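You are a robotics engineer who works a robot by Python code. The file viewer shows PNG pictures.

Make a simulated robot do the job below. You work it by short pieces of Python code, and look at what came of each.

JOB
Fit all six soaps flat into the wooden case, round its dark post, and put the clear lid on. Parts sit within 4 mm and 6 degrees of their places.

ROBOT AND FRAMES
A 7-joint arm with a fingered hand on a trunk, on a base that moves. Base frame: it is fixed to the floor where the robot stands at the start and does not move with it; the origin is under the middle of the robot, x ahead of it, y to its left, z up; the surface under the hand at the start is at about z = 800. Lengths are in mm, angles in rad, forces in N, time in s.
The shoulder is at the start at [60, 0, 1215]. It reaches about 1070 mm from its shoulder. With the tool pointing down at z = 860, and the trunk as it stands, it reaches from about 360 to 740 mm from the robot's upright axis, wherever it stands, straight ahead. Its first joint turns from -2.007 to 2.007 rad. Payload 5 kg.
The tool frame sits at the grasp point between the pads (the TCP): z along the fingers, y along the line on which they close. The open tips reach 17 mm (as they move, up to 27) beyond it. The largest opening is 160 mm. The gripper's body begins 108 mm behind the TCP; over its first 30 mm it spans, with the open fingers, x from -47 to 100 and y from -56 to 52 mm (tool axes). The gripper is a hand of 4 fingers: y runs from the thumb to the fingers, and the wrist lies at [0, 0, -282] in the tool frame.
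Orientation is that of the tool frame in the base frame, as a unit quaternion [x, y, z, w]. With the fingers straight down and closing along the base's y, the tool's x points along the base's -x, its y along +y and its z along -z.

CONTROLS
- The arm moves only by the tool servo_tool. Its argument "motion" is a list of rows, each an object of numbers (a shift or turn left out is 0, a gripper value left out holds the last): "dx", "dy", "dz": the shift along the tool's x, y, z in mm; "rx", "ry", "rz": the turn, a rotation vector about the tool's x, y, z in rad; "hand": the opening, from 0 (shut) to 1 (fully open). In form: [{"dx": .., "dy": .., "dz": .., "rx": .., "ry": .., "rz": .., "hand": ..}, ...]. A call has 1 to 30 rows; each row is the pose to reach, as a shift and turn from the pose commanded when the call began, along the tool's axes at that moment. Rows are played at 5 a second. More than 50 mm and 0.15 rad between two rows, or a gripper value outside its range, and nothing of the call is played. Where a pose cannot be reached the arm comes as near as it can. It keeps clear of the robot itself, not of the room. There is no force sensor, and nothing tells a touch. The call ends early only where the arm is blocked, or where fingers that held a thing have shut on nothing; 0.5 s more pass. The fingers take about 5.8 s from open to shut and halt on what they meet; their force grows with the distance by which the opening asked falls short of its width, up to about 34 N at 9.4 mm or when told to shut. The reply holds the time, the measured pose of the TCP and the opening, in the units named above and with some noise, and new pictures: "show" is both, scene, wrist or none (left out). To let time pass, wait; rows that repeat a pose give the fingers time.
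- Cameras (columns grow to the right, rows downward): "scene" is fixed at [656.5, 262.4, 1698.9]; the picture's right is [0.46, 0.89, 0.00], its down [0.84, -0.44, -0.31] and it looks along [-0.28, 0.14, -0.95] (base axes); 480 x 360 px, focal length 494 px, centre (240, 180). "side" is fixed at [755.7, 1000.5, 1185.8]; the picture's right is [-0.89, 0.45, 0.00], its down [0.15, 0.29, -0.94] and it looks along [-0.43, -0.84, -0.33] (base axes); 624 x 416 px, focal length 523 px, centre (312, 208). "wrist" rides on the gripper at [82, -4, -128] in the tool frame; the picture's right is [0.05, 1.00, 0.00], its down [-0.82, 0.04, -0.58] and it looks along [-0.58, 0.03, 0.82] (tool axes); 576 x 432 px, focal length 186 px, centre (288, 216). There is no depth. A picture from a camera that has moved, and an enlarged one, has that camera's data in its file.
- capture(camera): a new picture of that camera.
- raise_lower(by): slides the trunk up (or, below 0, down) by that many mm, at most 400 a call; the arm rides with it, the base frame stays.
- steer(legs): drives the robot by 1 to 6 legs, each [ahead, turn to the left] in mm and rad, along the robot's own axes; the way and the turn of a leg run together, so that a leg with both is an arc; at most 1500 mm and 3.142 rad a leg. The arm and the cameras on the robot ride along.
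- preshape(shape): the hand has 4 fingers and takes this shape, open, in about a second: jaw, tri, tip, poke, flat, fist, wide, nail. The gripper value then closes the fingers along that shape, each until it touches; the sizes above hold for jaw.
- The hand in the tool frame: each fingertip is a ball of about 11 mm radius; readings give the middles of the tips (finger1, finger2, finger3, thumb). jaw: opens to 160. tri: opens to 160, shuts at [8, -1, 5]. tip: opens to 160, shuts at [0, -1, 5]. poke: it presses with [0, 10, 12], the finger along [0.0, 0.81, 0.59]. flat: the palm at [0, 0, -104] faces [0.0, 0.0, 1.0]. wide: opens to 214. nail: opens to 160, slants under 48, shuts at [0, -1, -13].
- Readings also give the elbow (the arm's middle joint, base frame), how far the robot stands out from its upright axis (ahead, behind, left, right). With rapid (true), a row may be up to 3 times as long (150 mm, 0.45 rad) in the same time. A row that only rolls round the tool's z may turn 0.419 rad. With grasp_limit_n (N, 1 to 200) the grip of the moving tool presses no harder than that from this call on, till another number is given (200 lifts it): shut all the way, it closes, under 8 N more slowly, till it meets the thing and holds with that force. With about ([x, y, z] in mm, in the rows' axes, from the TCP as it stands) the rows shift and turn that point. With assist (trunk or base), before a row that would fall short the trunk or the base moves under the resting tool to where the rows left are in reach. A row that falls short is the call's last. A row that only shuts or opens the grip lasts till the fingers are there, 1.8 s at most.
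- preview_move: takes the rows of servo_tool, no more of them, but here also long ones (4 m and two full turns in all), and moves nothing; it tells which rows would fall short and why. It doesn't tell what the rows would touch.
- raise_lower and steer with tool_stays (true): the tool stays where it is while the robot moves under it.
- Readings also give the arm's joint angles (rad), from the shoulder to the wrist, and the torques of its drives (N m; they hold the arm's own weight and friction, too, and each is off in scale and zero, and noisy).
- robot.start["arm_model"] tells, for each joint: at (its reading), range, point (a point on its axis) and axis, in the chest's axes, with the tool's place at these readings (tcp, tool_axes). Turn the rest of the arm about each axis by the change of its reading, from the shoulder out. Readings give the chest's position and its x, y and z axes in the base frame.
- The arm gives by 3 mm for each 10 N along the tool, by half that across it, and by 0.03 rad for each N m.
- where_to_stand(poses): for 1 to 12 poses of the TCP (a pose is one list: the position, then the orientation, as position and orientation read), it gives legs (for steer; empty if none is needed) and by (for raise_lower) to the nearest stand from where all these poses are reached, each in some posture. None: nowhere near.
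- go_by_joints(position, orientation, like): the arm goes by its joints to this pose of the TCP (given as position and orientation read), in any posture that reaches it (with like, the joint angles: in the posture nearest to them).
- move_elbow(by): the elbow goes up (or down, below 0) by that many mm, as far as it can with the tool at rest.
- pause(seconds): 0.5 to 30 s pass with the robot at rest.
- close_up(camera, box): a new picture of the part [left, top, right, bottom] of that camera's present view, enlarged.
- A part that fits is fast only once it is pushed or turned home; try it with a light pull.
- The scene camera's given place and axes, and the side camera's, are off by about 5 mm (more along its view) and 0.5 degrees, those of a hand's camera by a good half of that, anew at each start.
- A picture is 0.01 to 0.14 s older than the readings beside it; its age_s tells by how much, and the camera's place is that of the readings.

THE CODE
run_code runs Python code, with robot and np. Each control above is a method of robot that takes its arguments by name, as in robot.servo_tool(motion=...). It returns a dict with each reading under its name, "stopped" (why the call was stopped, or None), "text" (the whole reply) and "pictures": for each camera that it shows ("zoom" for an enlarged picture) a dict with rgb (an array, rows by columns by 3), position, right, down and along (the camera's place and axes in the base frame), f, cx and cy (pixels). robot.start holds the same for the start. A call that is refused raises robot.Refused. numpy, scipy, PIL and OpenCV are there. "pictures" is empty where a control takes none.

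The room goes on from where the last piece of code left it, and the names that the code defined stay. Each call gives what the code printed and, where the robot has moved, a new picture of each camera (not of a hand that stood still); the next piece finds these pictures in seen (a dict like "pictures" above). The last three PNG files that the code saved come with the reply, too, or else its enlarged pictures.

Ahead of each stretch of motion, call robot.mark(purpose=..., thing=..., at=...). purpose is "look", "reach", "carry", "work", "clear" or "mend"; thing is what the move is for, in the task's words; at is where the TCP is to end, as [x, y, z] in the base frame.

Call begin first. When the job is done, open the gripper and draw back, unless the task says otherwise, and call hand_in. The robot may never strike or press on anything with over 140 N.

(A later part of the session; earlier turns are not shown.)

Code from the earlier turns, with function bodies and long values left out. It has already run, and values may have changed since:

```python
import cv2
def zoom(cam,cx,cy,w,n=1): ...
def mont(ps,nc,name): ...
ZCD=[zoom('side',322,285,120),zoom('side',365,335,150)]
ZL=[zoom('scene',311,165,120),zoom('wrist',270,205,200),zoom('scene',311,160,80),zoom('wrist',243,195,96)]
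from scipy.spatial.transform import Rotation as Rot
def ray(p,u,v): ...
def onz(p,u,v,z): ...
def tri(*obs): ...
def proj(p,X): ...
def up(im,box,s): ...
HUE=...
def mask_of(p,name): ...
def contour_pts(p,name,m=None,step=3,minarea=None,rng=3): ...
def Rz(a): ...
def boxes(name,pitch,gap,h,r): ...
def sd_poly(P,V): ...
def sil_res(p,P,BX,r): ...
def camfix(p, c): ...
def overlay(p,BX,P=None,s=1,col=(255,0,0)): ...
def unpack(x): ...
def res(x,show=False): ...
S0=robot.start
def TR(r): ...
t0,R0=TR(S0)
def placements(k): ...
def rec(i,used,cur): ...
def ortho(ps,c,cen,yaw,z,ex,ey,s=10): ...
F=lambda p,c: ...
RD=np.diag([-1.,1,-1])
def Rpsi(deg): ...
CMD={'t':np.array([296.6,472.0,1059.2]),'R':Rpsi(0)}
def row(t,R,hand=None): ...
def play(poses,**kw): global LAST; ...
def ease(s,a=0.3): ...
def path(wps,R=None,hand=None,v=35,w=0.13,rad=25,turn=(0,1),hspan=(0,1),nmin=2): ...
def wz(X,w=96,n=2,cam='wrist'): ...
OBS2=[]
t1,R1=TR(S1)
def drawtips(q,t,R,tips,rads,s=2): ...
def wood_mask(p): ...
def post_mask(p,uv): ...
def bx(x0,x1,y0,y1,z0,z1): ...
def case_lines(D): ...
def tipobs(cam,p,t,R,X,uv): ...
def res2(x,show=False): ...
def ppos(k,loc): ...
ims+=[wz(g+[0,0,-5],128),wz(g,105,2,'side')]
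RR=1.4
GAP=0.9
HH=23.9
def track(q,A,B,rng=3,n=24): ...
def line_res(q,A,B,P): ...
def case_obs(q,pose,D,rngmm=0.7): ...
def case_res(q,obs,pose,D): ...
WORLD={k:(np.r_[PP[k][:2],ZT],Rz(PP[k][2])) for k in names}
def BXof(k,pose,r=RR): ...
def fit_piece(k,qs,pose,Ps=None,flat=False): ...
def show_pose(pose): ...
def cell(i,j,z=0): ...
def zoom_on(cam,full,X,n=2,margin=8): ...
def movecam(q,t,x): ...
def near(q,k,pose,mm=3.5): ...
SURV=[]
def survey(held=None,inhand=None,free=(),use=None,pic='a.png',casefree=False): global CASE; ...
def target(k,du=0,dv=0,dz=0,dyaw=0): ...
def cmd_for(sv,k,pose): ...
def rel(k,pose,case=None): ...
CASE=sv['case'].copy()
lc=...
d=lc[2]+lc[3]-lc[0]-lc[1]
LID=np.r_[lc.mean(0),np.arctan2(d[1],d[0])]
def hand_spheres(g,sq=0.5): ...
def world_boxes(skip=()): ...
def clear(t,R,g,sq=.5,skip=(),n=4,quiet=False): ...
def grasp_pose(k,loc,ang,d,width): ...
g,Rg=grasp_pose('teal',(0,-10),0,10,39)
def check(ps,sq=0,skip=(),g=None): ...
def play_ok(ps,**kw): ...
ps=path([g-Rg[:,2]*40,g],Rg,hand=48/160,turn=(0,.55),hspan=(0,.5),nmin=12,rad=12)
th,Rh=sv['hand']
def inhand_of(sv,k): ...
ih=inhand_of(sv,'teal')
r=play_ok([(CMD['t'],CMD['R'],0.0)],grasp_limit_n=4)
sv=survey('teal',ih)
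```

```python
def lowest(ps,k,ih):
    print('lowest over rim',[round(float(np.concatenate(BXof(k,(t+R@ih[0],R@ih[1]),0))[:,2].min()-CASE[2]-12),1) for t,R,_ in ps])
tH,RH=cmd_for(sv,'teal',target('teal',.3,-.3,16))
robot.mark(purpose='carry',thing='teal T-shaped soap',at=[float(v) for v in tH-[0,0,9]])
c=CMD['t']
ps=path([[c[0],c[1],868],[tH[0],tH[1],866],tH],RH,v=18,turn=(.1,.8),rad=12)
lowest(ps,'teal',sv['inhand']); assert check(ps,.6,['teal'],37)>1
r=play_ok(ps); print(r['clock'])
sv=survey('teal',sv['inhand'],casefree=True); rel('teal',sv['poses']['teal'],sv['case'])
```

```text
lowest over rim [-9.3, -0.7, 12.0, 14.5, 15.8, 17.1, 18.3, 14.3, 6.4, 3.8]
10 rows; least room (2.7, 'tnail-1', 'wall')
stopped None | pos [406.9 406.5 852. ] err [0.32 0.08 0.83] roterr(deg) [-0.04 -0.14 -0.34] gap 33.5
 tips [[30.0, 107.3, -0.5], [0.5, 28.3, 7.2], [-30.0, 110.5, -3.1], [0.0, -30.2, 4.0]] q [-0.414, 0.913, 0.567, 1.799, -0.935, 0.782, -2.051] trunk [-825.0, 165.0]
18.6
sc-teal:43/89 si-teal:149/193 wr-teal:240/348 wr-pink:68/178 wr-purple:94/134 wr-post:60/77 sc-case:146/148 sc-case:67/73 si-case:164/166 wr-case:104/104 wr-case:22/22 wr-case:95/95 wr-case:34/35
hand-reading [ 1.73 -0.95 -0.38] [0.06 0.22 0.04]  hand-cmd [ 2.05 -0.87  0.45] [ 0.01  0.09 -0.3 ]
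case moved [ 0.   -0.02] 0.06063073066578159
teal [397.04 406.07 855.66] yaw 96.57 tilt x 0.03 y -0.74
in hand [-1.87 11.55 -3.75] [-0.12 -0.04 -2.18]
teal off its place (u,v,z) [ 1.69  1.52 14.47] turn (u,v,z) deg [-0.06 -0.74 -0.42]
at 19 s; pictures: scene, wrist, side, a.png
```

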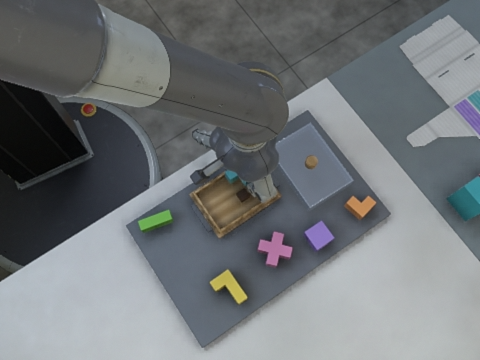

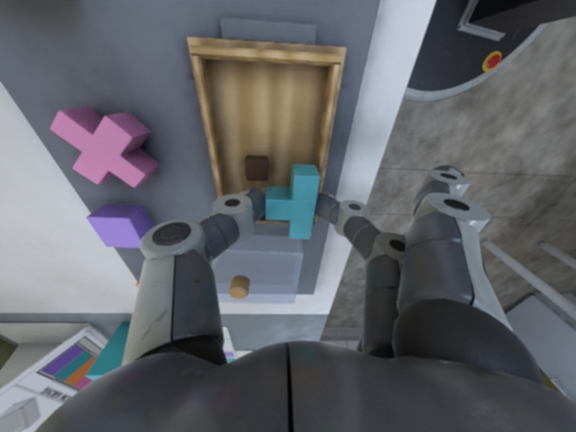

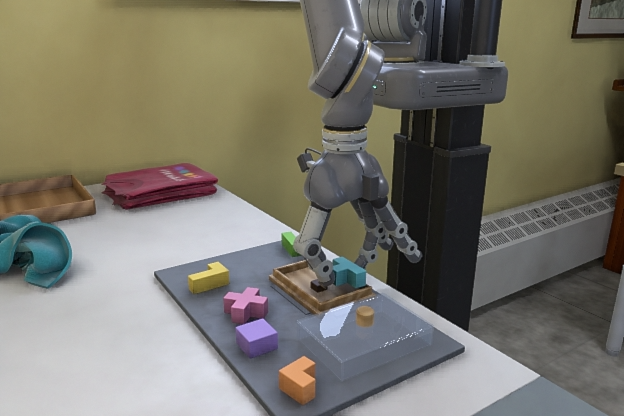

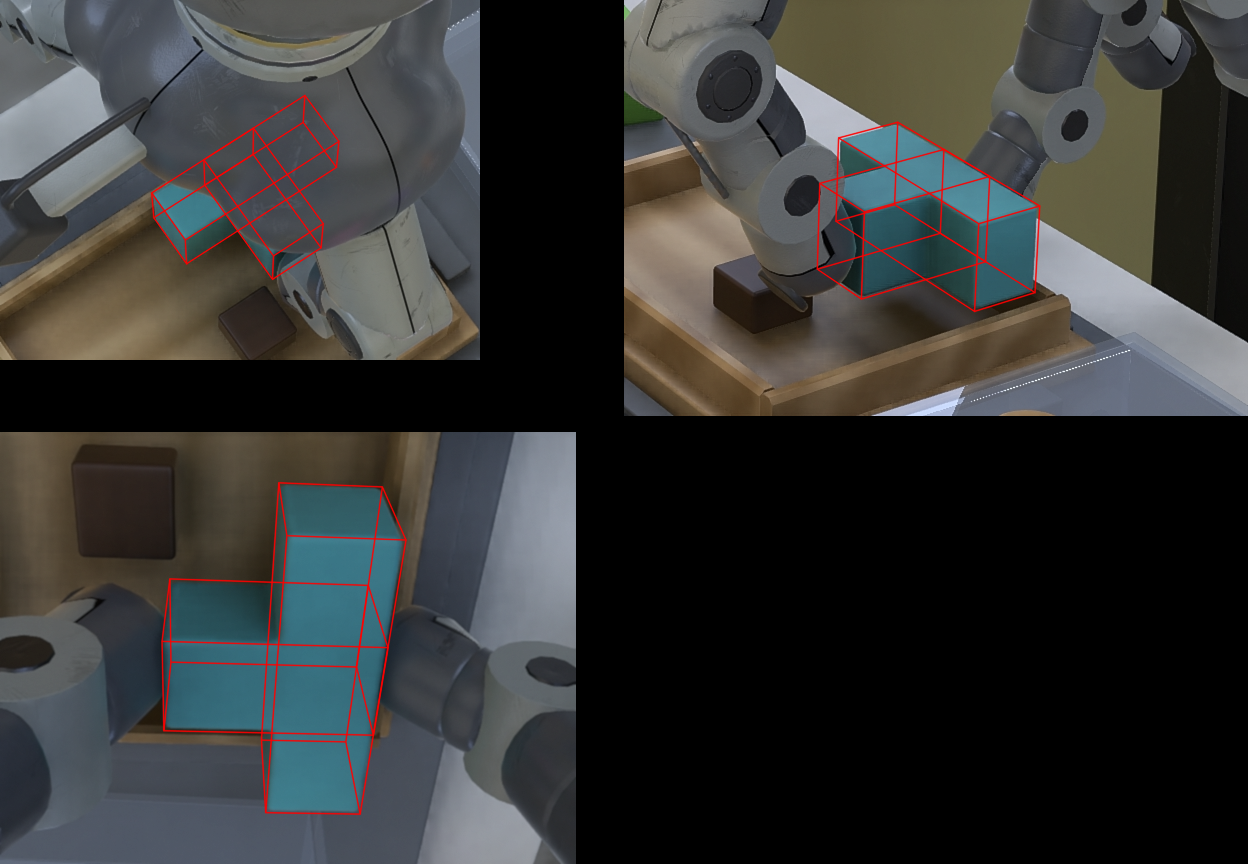

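```python
def resid_img(q,k,pose,P,s=1.5,gain=8):
    im=cv2.resize(q['rgb'],None,fx=s,fy=s,interpolation=cv2.INTER_CUBIC); B=BXof(k,pose)
    e=sil_res(q,P,B,RR); gx=(sil_res(q,P+[.1,0],B,RR)-e)*10; gy=(sil_res(q,P+[0,.1],B,RR)-e)*10
    for p_,e_,a,b in zip(P,e,gx,gy):
        u=p_*s-.5; v=u+np.array([a,b])*np.clip(e_,-4,4)*gain
        cv2.line(im,tuple((u*16).astype(int)),tuple((v*16).astype(int)),(255,255,0) if e_>0 else (255,0,0),1,cv2.LINE_AA,4)
    return im
L_=[resid_img(q,k,sv['poses'][k],P,1.3) for cam,k,q,P in sv['ob']]
mont(L_[1:5],2,'a.png')
```

```text
at 19 s; pictures: a.png
```

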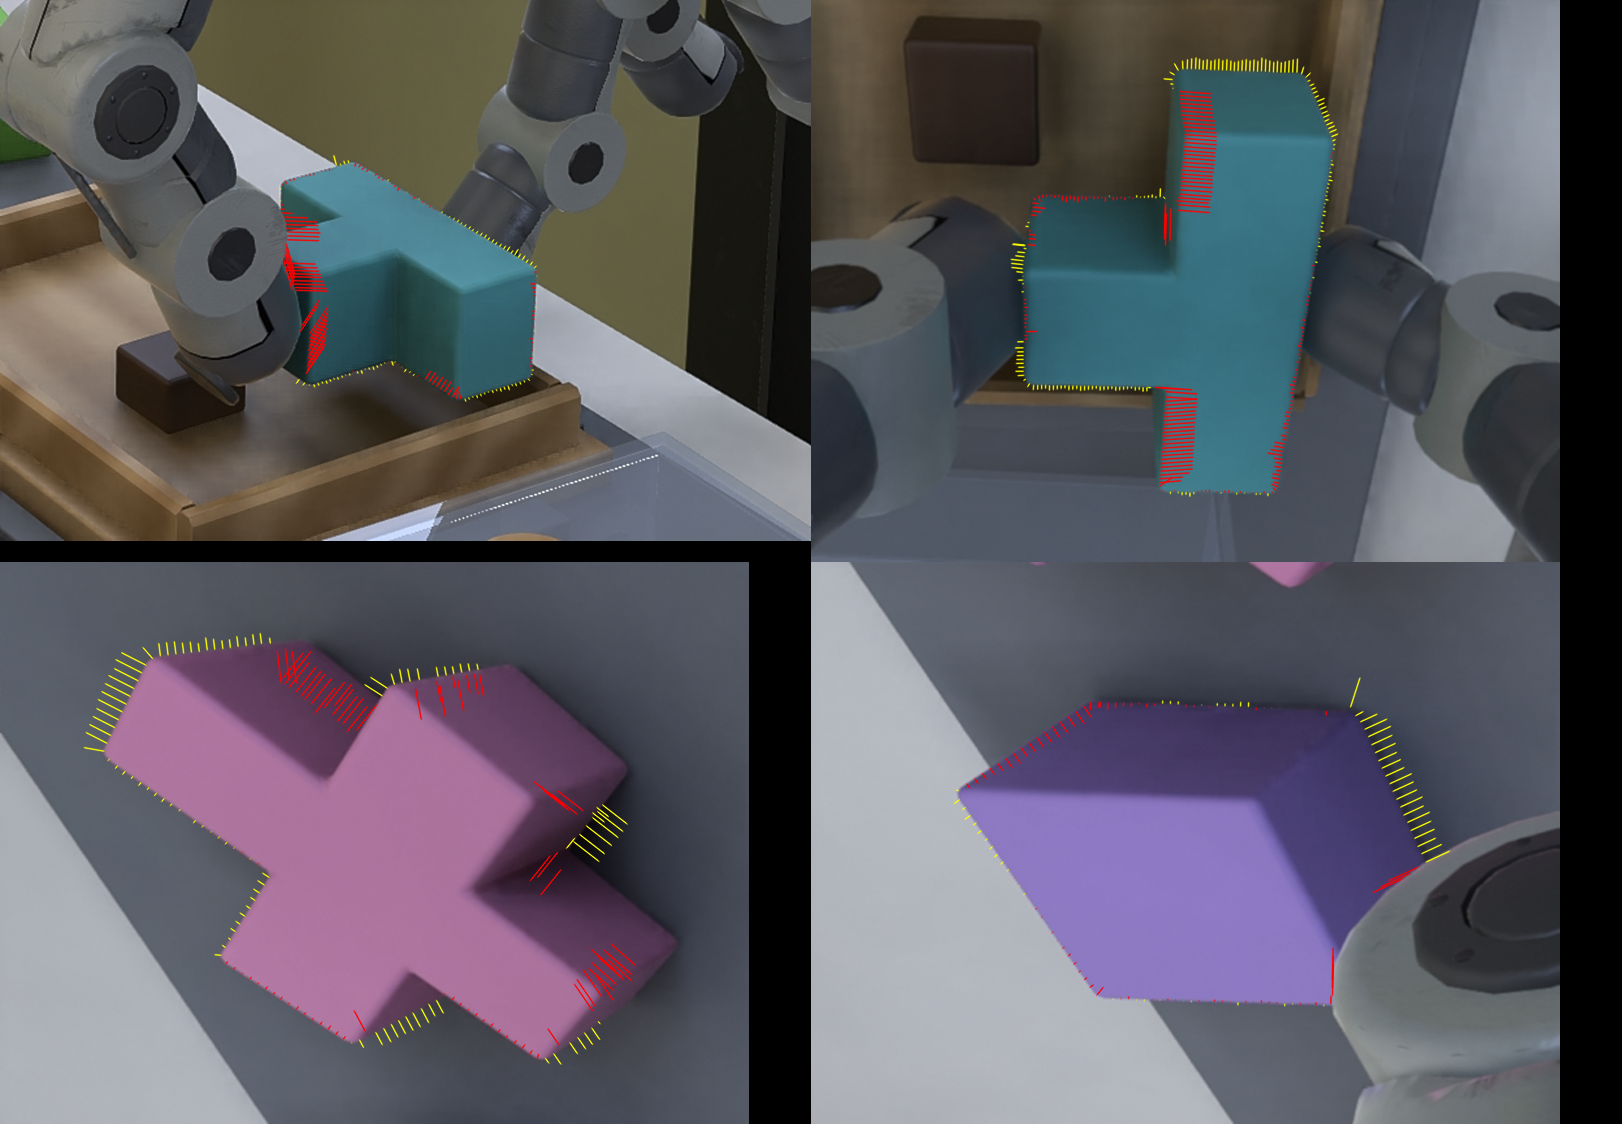

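```python
HUE['teal']=(80,100,62); HUE['pink']=(147,178,42)
CASE=sv['case'].copy()
ps=[(*cmd_for(sv,'teal',target('teal',*a)),None) for a in [(.4,-.3,14.5),(.3,-.3,13),(.1,-.1,10.5),(-.3,.3,8.6)]]
check(ps,1.2,['teal'],36)
r=play_ok(ps); print(r['clock'])
sv=survey('teal',sv['inhand'],casefree=True); rel('teal',sv['poses']['teal'],sv['case'])
```

```text
4 rows; least room (0.7, 'finger', 'wall')
stopped None | pos [405.7 405.7 845.3] err [0.99 0.65 0.15] roterr(deg) [-0.28 -0.32 -0.34] gap 33.5
 tips [[30.0, 107.3, -0.5], [0.5, 28.3, 7.2], [-30.0, 110.5, -3.1], [0.0, -30.2, 4.0]] q [-0.412, 0.927, 0.569, 1.796, -0.935, 0.785, -2.065] trunk [-825.0, 165.0]
19.8
sc-teal:54/91 si-teal:123/184 wr-teal:280/344 wr-pink:114/209 wr-purple:102/154 wr-orange:10/25 wr-post:52/57 sc-case:150/152 sc-case:69/75 si-case:166/167 wr-case:106/106 wr-case:29/29 wr-case:99/99 wr-case:44/44
hand-reading [ 1.57 -0.92 -1.05] [0.17 0.09 0.07]  hand-cmd [ 2.57 -0.27 -0.9 ] [-0.11 -0.24 -0.27]
case moved [0.02 0.04] -0.015192538393367773
teal [394.94 404.92 850.18] yaw 97.12 tilt x 1.54 y 0.00
in hand [-1.66 12.41 -5.53] [-0.02 -1.72 -2.06]
teal off its place (u,v,z) [-0.57  0.59  8.99] turn (u,v,z) deg [ 1.53 -0.18  0.14]
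at 20 s; pictures: scene, wrist, side, a.png
```

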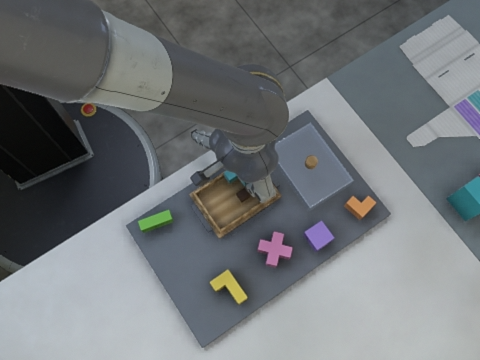

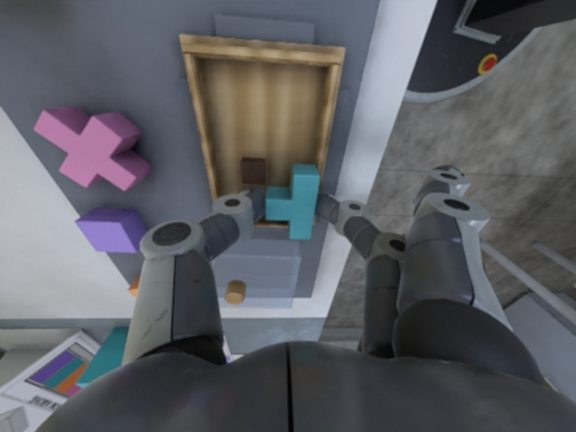

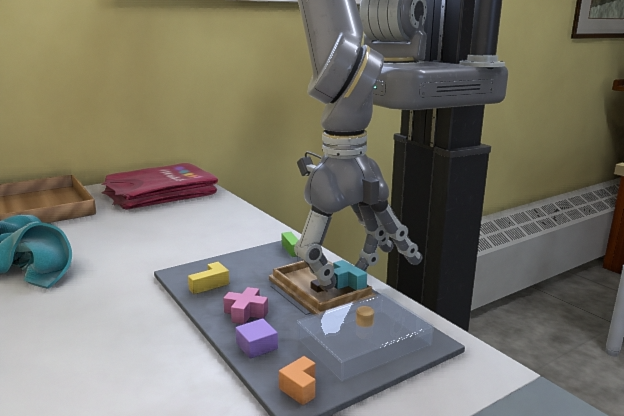

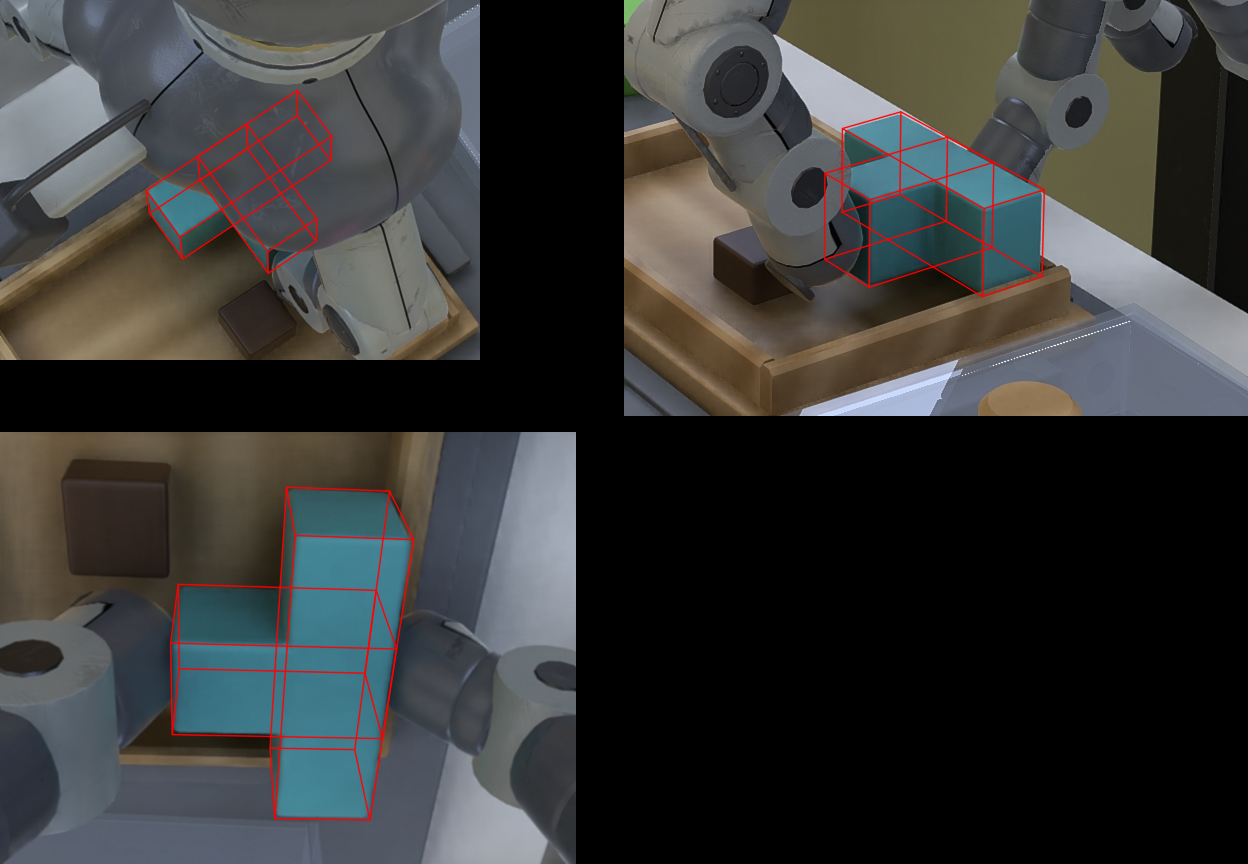

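```python
Rc=Rz(CASE[3]); t=CMD['t']+Rc@[.1,-.7,0]
robot.mark(purpose='clear',thing='teal T-shaped soap',at=[float(v) for v in t])
r=play_ok([(t,CMD['R'],None),(t,CMD['R'],46/160)]); print(r['clock'])
WORLD['teal']=target('teal')
sv=survey(free=['teal'],casefree=True); rel('teal',sv['poses']['teal'],sv['case'])
```

```text
stopped None | pos [406.4 405.3 844.7] err [ 1.51  0.94 -0.45] roterr(deg) [-0.28 -0.32 -0.34] gap 45.6
 tips [[29.8, 121.4, -12.5], [-0.4, 31.8, 5.9], [-30.4, 124.2, -15.4], [0.8, -35.4, 5.1]] q [-0.41, 0.927, 0.569, 1.796, -0.935, 0.784, -2.065] trunk [-825.0, 165.0]
21.4
sc-teal:61/114 si-teal:124/192 wr-teal:305/358 wr-pink:125/212 wr-purple:100/136 wr-post:45/55 sc-case:149/151 sc-case:61/62 si-case:175/177 wr-case:106/106 wr-case:36/36 wr-case:92/94 wr-case:48/48
hand-reading [ 2.28  0.71 -0.69] [0.1  0.17 0.09]  hand-cmd [ 3.79  1.65 -1.14] [-0.18 -0.15 -0.25]
case moved [0.02 0.03] 0.006596985956718791
teal [395.48 403.87 841.24] yaw 97.22 tilt x 0.11 y -0.05
teal off its place (u,v,z) [-0.15 -0.5   0.05] turn (u,v,z) deg [ 0.1  -0.06  0.23]
at 21 s; pictures: scene, wrist, side, a.png
```

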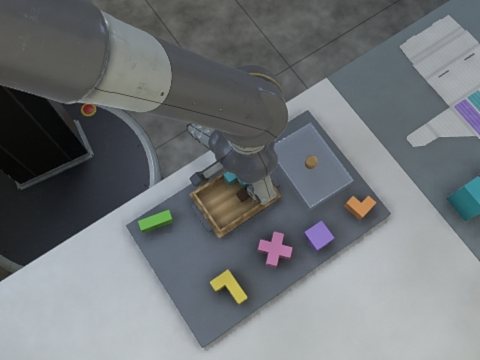

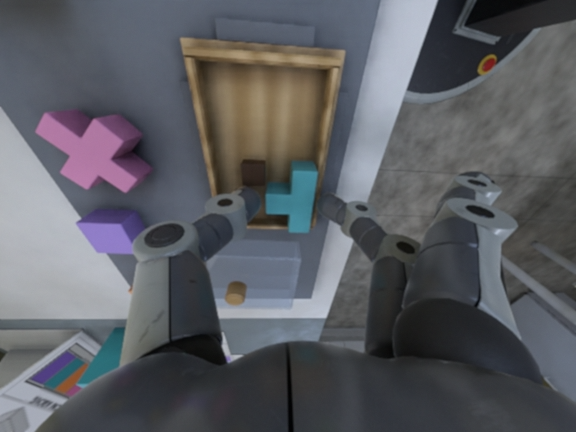

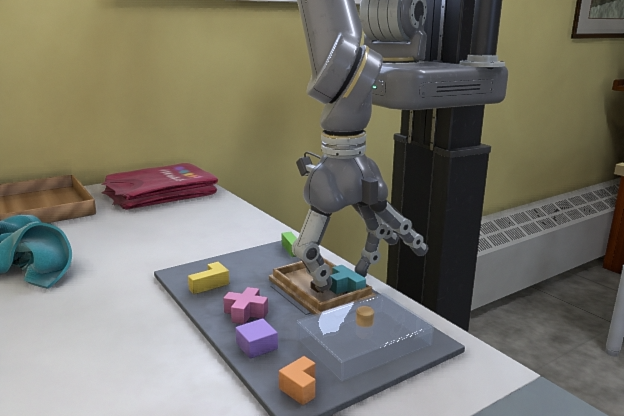

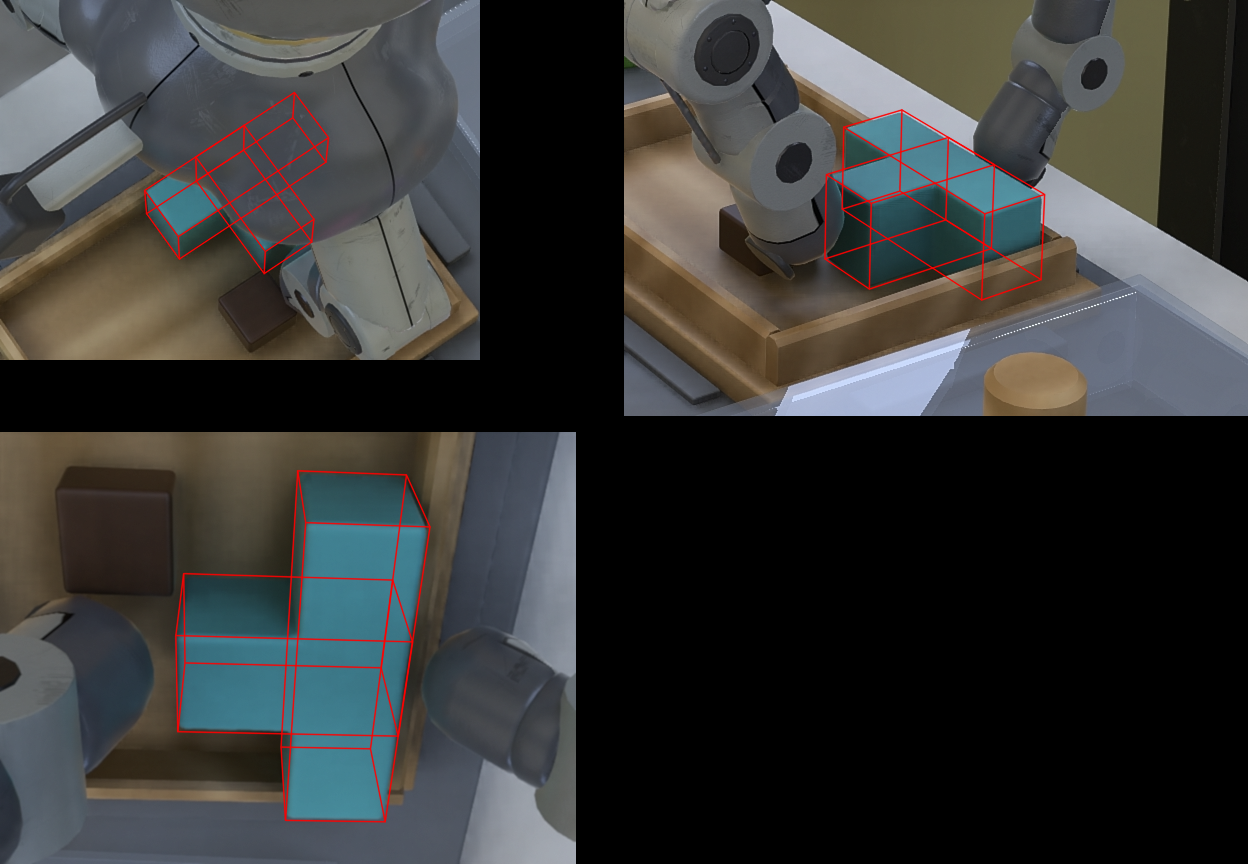

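```python
WORLD['teal']=sv['poses']['teal']; CASE=sv['case'].copy()
p0=S0['pictures']['wrist']; HE_t=R0.T@(p0['position']-t0); HE_R=R0.T@np.stack([p0['right'],p0['down'],p0['along']],1); print(HE_t)
def hand_from(p):
    R=Rot.from_matrix(np.stack([p['right'],p['down'],p['along']],1)@HE_R.T).as_matrix(); return p['position']-R@HE_t,R
p=robot.capture(camera='wrist')['pictures']['wrist']; a=hand_from(p); b=TR(LAST)
print(a[0],b[0],np.degrees(Rot.from_matrix(a[1]@b[1].T).as_rotvec()))
print(hand_from(OBS2[0][2])[0],t1, hand_from(ims[0])[0],hand_from(ims[2])[0])
for s_ in SURV: print(s_['hand'][0],s_['cmd']['t'],s_['read'][0])
for cam,k,q,P in sv['ob']: print(cam,k,q['position'])
```

```text
[  82.3   -3.6 -127.9]
[404.67 404.47 845.35] [406.4 405.3 844.7] [-0.1   0.17  0.04]
[471.15 227.84 889.53] [470.3 228.9 889.2] [474.99 226.97 833.94] [475.02 226.93 833.83]
[475.31 226.58 833.78] [474.83 226.75 834.2 ] [474.6 227.8 834.1]
[424.82 354.9  884.68] [406.78 406.63 858.49] [425.4 355.2 885.2]
[424.87 354.97 884.52] [424.82 354.9  884.68] [425.4 355.2 885.2]
[444.14 331.64 845.21] [442.77 333.19 844.65] [442.9 333.2 845.3]
[444.11 331.4  844.82] [442.77 333.19 844.65] [442.9 333.2 845.6]
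[408.63 405.55 851.62] [406.58 406.42 851.17] [406.9 406.5 852. ]
[407.27 404.78 844.25] [404.71 405.05 845.15] [405.7 405.7 845.3]
[408.68 406.01 844.01] [404.89 404.36 845.15] [406.4 405.3 844.7]
scene teal [ 660.74  258.23 1703.15]
side teal [ 760.69 1003.31 1186.19]
wrist teal [425.62 326.76 970.36]
wrist pink [425.62 326.76 970.36]
wrist purple [425.62 326.76 970.36]
wrist post [425.62 326.76 970.36]
at 21 s; pictures: none, as the robot has not moved
```

```python
a=hand_from(OBS2[0][2]); DEL=R1.T@(t1-a[0]); print(DEL)
_TR=TR
def TR(r):
    if r is LAST:
        t,R=hand_from(robot.capture(camera='wrist')['pictures']['wrist']); return t+R@DEL,R
    return _TR(r)
def clear(t,R,g,sq=.5,skip=(),n=4,quiet=False):
    out=[]; WB=world_boxes(skip)
    for nm,(c,rr) in hand_spheres(g,sq).items():
        X=t+R@np.array(c,float)
        for k,tb,Rb,lo,hi in WB:
            q=Rb.T@(X-tb)
            if k=='knob': d=np.array([np.hypot(q[0],q[1])-9,q[2]-16.3]); e=2
            else: d=np.maximum(lo-q,q-hi); e=0
            out.append((round(float(np.linalg.norm(np.maximum(d,0))+min(d.max(),0)-rr-e),1),nm,k))
    out.sort()
    if not quiet: print(out[:n])
    return out[0]
def grasp_pose(k,loc,ang,d,width,lean=0,pose=None,extra=0):
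    t,R=WORLD[k] if pose is None else pose; tilt=np.arctan2(2.2,width+20)+np.radians(extra)
    Rh=R@Rpsi(ang)@Rot.from_rotvec([0,np.radians(lean),0]).as_matrix()@Rot.from_rotvec([-tilt,0,0]).as_matrix()
    return t+R@np.array([loc[0],loc[1],-d])-Rh@np.array([0,0.3,5]),Rh
sv=survey(free=['teal'],pic=None)
WORLD['green']=(WORLD['green'][0],WORLD['green'][1]@Rz(np.pi))
for off in (0,3,5):
  for lean in (0,8,12,16,20):
    gp=grasp_pose('green',(off,0),0,8,19,lean,target('green',0,0,7.5))
    print(off,lean,[clear(*gp,g_,sq,['green'],quiet=True) for g_,sq in ((15,1.2),(15,.8),(25,0))])
```

```text
[-0.21  1.35  0.32]
sc-teal:61/116 si-teal:122/191 wr-teal:298/358 wr-pink:123/212 wr-purple:99/135 wr-post:44/53 wr-case:105/105 wr-case:40/40 wr-case:93/94 wr-case:48/54
hand-reading [ 2.29  0.71 -0.69] [0.11 0.17 0.09]  hand-cmd [ 0.69  0.84 -0.76] [-0.27  0.01 -0.21]
teal [395.49 403.86 841.25] yaw 97.24 tilt x 0.08 y -0.03
0 0 [(-9.3, 'spare-1', 'knob'), (-4.8, 'spare-1', 'knob'), (-2.4, 'thumb', 'teal')]
0 8 [(-8.7, 'spare-1', 'knob'), (-4.5, 'spare-1', 'knob'), (-2.5, 'thumb', 'teal')]
0 12 [(-8.4, 'spare-1', 'knob'), (-4.2, 'spare-1', 'knob'), (-2.5, 'thumb', 'teal')]
0 16 [(-8.2, 'spare-1', 'knob'), (-3.9, 'spare-1', 'knob'), (-2.5, 'thumb', 'teal')]
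0 20 [(-8.1, 'spare-1', 'knob'), (-3.7, 'spare-1', 'knob'), (-2.6, 'thumb', 'teal')]
3 0 [(-7.8, 'spare-1', 'knob'), (-3.7, 'spare-1', 'knob'), (-0.9, 'thumb', 'post')]
3 8 [(-6.9, 'spare-1', 'knob'), (-3.1, 'spare-1', 'knob'), (-0.9, 'thumb', 'post')]
3 12 [(-6.6, 'spare-1', 'knob'), (-2.7, 'spare-1', 'knob'), (-0.9, 'thumb', 'post')]
3 16 [(-6.4, 'spare-1', 'knob'), (-2.3, 'spare-1', 'knob'), (-0.8, 'thumb', 'post')]
3 20 [(-6.8, 'spare-1', 'lid'), (-3.3, 'spare-1', 'lid'), (-0.8, 'thumb', 'post')]
5 0 [(-6.5, 'spare-1', 'knob'), (-2.7, 'spare-1', 'knob'), (-0.9, 'thumb', 'post')]
5 8 [(-5.6, 'spare-1', 'knob'), (-1.9, 'spare-1', 'knob'), (-0.9, 'thumb', 'post')]
5 12 [(-5.2, 'spare-1', 'knob'), (-1.5, 'spare-1', 'knob'), (-0.9, 'thumb', 'post')]
5 16 [(-5.0, 'spare-1', 'knob'), (-1.1, 'spare-1', 'knob'), (-0.8, 'thumb', 'post')]
5 20 [(-6.8, 'spare-1', 'lid'), (-3.3, 'spare-1', 'lid'), (-0.8, 'thumb', 'post')]
at 21 s; pictures: 493_zoom.png, 494_zoom.png, 495_zoom.png
```

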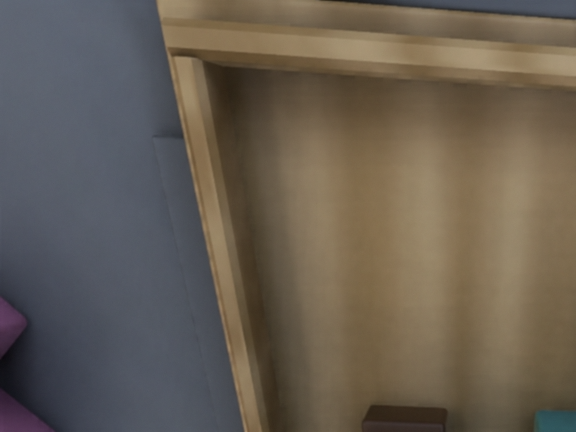

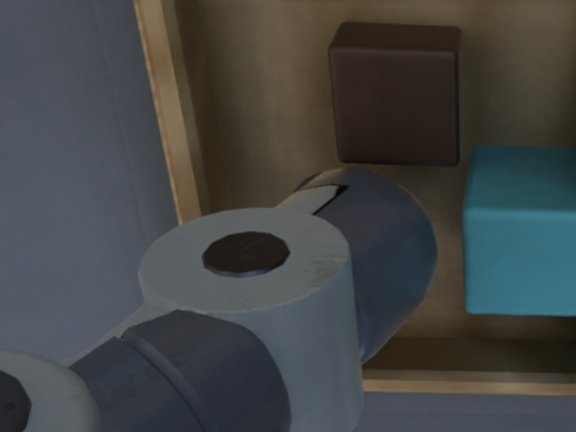

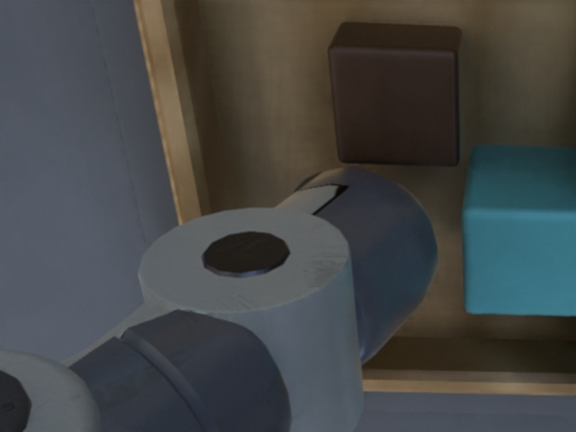

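```python
for off in (3,5,7):
  for lean,extra in ((-12,0),(-16,0),(-20,0),(-16,2),(-16,3)):
    gp=grasp_pose('green',(off,0),0,8,19,lean,target('green',0,0,8),extra)
    print(off,lean,extra,[clear(*gp,g_,sq,['green'],quiet=True) for g_,sq in ((15,1.2),(15,.8),(24,0))])
for off in (0,2,3):
    gp=grasp_pose('green',(off,0),180,8,19,0,target('green',0,0,7.5))
    print(off,[clear(*gp,g_,sq,['green'],quiet=True) for g_,sq in ((15,1.2),(15,.8),(24,0))])
rows=[row([405,404,890],Rpsi(97)),row([405,310,890],Rpsi(0)),row([407,226,890],Rpsi(-96)),row([407,226,830],Rpsi(-96)),row([407,226,880],Rpsi(-96)),row([433,429,880],Rpsi(-173)),row([433,429,845],Rpsi(-173))]
print(robot.preview_move(motion=rows)['text'])
```

```text
3 -12 0 [(-6.5, 'spare-1', 'knob'), (-1.3, 'spare-1', 'knob'), (-0.2, 'thumb', 'post')]
3 -16 0 [(-5.2, 'spare-1', 'knob'), (-0.5, 'spare1', 'lid'), (-0.2, 'thumb', 'post')]
3 -20 0 [(-6.3, 'spare1', 'lid'), (-2.8, 'spare1', 'lid'), (-0.1, 'thumb', 'post')]
3 -16 2 [(-1.9, 'spare-1', 'knob'), (0.8, 'thumb', 'teal'), (-0.9, 'thumb', 'post')]
3 -16 3 [(-0.3, 'spare-1', 'knob'), (0.9, 'thumb', 'teal'), (-1.2, 'thumb', 'post')]
5 -12 0 [(-6.0, 'spare-1', 'knob'), (-0.9, 'spare-1', 'knob'), (-0.2, 'thumb', 'post')]
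5 -16 0 [(-4.8, 'spare-1', 'knob'), (-0.5, 'spare1', 'lid'), (-0.2, 'thumb', 'post')]
5 -20 0 [(-6.3, 'spare1', 'lid'), (-2.8, 'spare1', 'lid'), (-0.1, 'thumb', 'post')]
5 -16 2 [(-1.8, 'spare-1', 'knob'), (1.1, 'fnail1', 'wall'), (-0.9, 'thumb', 'post')]
5 -16 3 [(-0.2, 'spare-1', 'knob'), (1.3, 'fnail1', 'wall'), (-1.2, 'thumb', 'post')]
7 -12 0 [(-5.2, 'spare-1', 'knob'), (-0.3, 'spare-1', 'knob'), (-0.2, 'thumb', 'post')]
7 -16 0 [(-4.3, 'spare-1', 'knob'), (-0.5, 'spare1', 'lid'), (-0.2, 'thumb', 'post')]
7 -20 0 [(-6.3, 'spare1', 'lid'), (-2.8, 'spare1', 'lid'), (-0.1, 'thumb', 'post')]
7 -16 2 [(-1.5, 'spare-1', 'knob'), (1.1, 'fnail1', 'wall'), (-0.9, 'thumb', 'post')]
7 -16 3 [(0.0, 'spare-1', 'knob'), (1.3, 'fnail1', 'wall'), (-1.2, 'thumb', 'post')]
0 [(-0.6, 'thumb', 'wall'), (-0.6, 'thumb', 'wall'), (-0.4, 'finger', 'teal')]
2 [(-0.6, 'thumb', 'wall'), (-0.6, 'thumb', 'wall'), (1.6, 'finger', 'teal')]
3 [(-0.6, 'thumb', 'wall'), (-0.6, 'thumb', 'wall'), (1.6, 'thumb', 'wall')]
would fall short: row 3, 4, 5, 6, 7 (row 3: joint 7 at its end (1 is at the shoulder); short by 33.0 mm and 1.798 rad; another posture of the arm reaches the last pose; with assist the robot looks for a place from which the rows are in reach)
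fingertips at the last pose, as now bent (base frame): [[478.0, 313.0, 858.0], [438.0, 396.0, 840.0], [419.0, 303.0, 861.0], [430.0, 465.0, 841.0]]
at 21 s; pictures: scene, wrist, side
```

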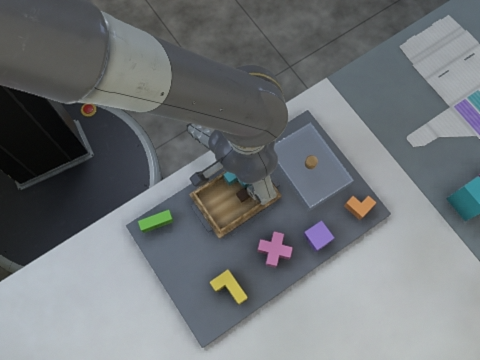

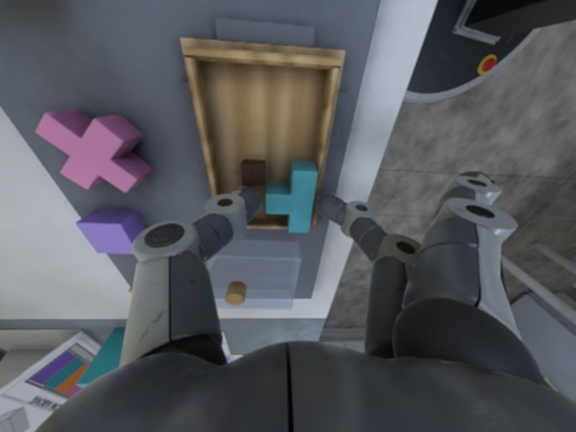

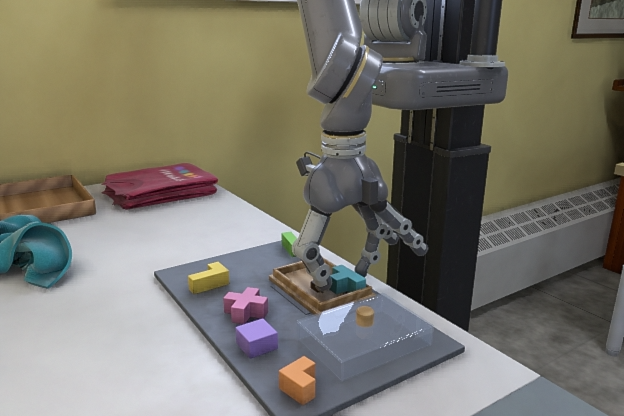

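```python
for off in (0,2):
    gp=grasp_pose('orange',(10,off),-90,7.5,39,0,target('orange',0,0,7.5))
    print(off,[clear(*gp,g_,sq,['orange'],quiet=True) for g_,sq in ((35,1.2),(45,0))])
g,Rg=grasp_pose('orange',(10,1.5),-90,7.5,39); clear(g,Rg,48,0); clear(g,Rg,35,1.3,['orange'])
BIAS=np.array([.5,.3,-.4]); g=g-BIAS; c=CMD['t']
ps=path([[c[0],c[1],897],[g[0],g[1],897],g],Rg,hand=48/160,v=30,turn=(.2,.8),hspan=(.3,.4),rad=28)
assert check(ps)>0.5
print(robot.preview_move(motion=[row(*p) for p in ps])['text'])
robot.mark(purpose='reach',thing='orange corner-shaped soap',at=[float(v) for v in g])
r=play_ok(ps)
sv=survey(free=['orange'])
def tips_in(sv,k):
    th,Rh=sv['hand']; t,R=sv['poses'][k]; o=[R.T@(th+Rh@np.array(v)-t) for v in ([0,LAST['fingertips'][1][1],6],[0,LAST['fingertips'][3][1],4])]; print('tips in piece',o); return o
tips_in(sv,'orange')
```

```text
0 [(-0.2, 'thumb', 'wall'), (2.4, 'thumb', 'wall')]
2 [(-0.2, 'thumb', 'wall'), (2.4, 'thumb', 'wall')]
[(2.4, 'tnail-1', 'mat'), (2.4, 'tnail1', 'mat'), (3.0, 'thumb', 'mat'), (3.7, 'finger', 'orange')]
[(2.6, 'tnail-1', 'mat'), (2.6, 'tnail1', 'mat'), (3.3, 'thumb', 'mat'), (3.7, 'fnail-1', 'mat')]
23 rows; least room (1.6, 'thumb', 'post')
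every row is in reach
fingertips at the last pose, as now bent (base frame): [[496.0, 681.0, 847.0], [551.0, 607.0, 827.0], [552.0, 702.0, 851.0], [573.0, 541.0, 825.0]]
stopped None | pos [562.06 576.21 830.28] err [ 1.72  0.87 -0.8 ] roterr(deg) [-0.36  0.12 -0.18] gap 46.2
 tips [[29.8, 124.6, -15.0], [0.0, 34.5, 6.0], [-30.2, 125.2, -14.8], [0.8, -35.4, 5.1]] q [-0.738, 1.407, 0.34, 0.627, -0.714, 1.332, -1.316] trunk [-825.0, 165.0]
wr-pink:58/96 wr-purple:132/198 sc-orange:21/30 si-orange:160/228 wr-orange:280/350
hand-reading [ 0.51 -0.43 -1.7 ] [-0.14  0.54  0.  ]  hand-cmd [ 2.23  0.43 -2.5 ] [-0.5   0.66 -0.17]
orange [565.21 566.91 833.15] yaw 107.81 tilt x -0.09 y -0.04
tips in piece [array([43.94, -0.07, -9.37]), array([-25.98,  -0.19,  -9.76])]
at 26 s; pictures: scene, wrist, side, a.png
```

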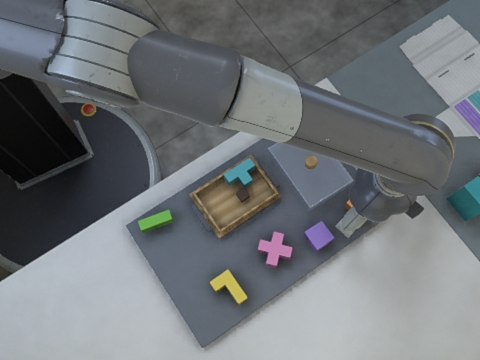

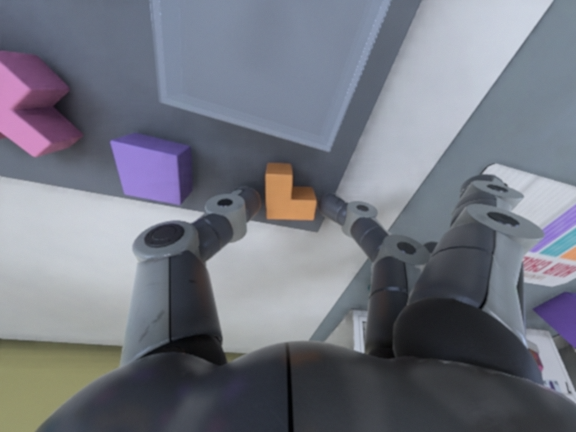

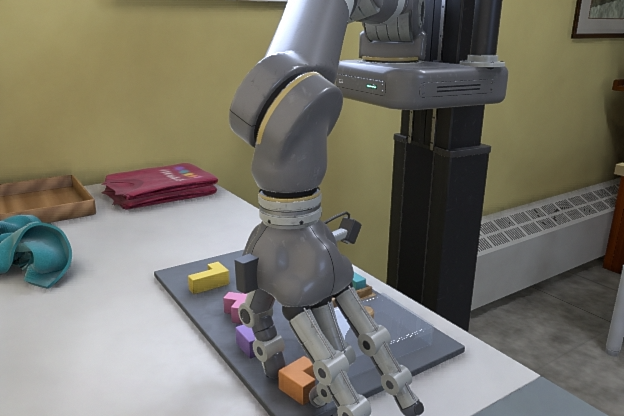

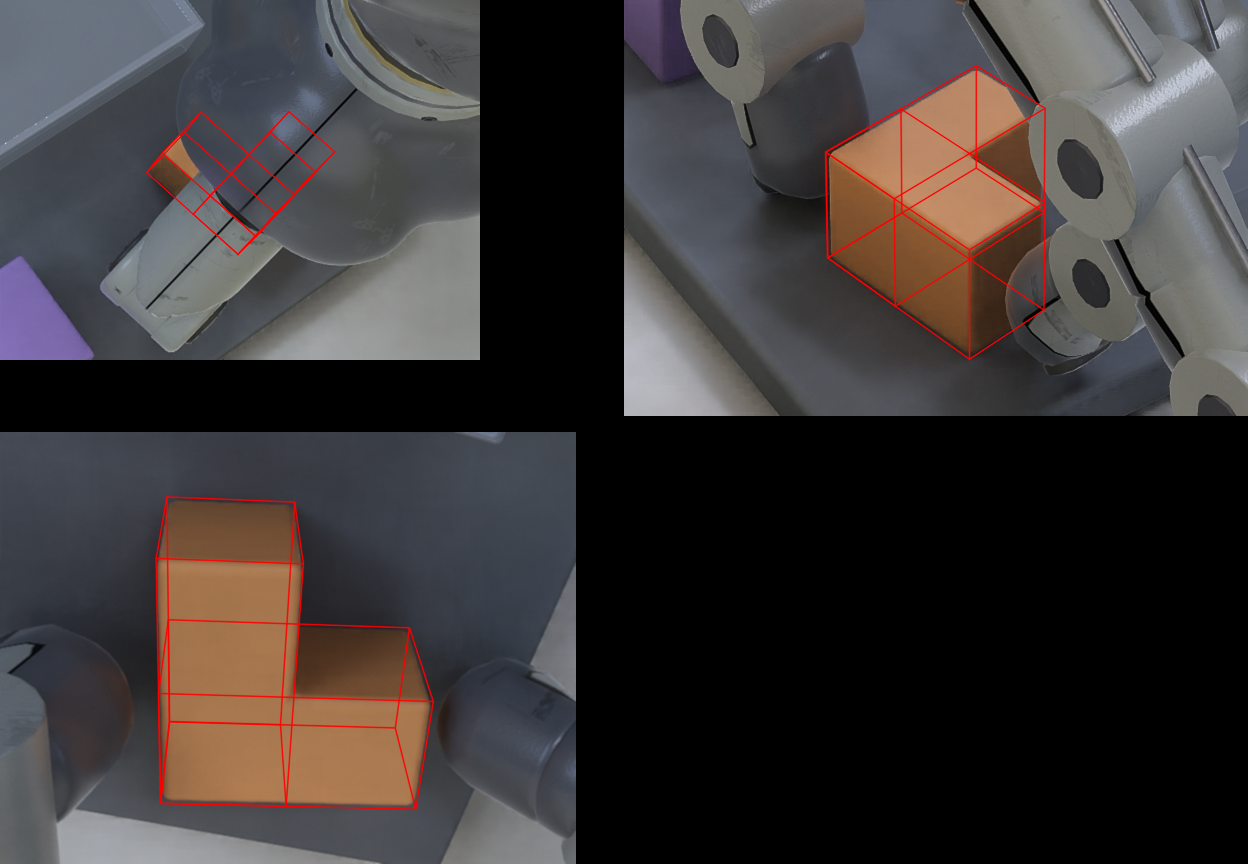

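```python
def trim_and_shut(sv,k,loc,d,N,tol=.8,axis=None):
    t,R=sv['poses'][k]; a,b=tips_in(sv,k); ax=(a-b)/np.linalg.norm(a-b); m=(a-11*ax+b+13*ax)/2
    e=np.array([loc[0],loc[1],-d])-m; print('trim',e); ps=[]; tn=CMD['t']
    if np.abs(e).max()>tol: tn=CMD['t']+R@e; ps=[(tn,CMD['R'],None)]
    th,Rh=sv['hand']; th=th+tn-CMD['t']
    play_ok(ps+[(tn,CMD['R'],0.0)],grasp_limit_n=N)
    return survey(k,(Rh.T@(t-th),Rh.T@R))
sv=trim_and_shut(sv,'orange',(10,1.5),7.5,3); print(LAST['clock'])
```

```text
tips in piece [array([43.94, -0.07, -9.37]), array([-25.98,  -0.19,  -9.76])]
trim [0.02 1.63 2.06]
stopped None | pos [559.58 575.97 832.29] err [ 0.8   1.11 -0.86] roterr(deg) [-0.3   0.21 -0.07] gap 36.0
 tips [[30.1, 118.8, -8.5], [-0.1, 28.9, 5.5], [-29.8, 117.2, -8.4], [0.3, -29.3, 3.5]] q [-0.735, 1.395, 0.342, 0.651, -0.712, 1.319, -1.307] trunk [-825.0, 165.0]
wr-pink:62/102 wr-purple:125/194 sc-orange:19/29 si-orange:146/208 wr-orange:273/348
hand-reading [ 1.36 -1.07 -1.45] [-0.09  0.32 -0.02]  hand-cmd [ 2.16  0.03 -2.3 ] [-0.4   0.53 -0.09]
orange [564.76 565.94 833.21] yaw 107.68 tilt x 0.66 y 0.37
in hand [-0.84 -9.62 -2.7 ] [89.7  -0.48 -1.18]
27.7
at 28 s; pictures: scene, wrist, side, a.png
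```

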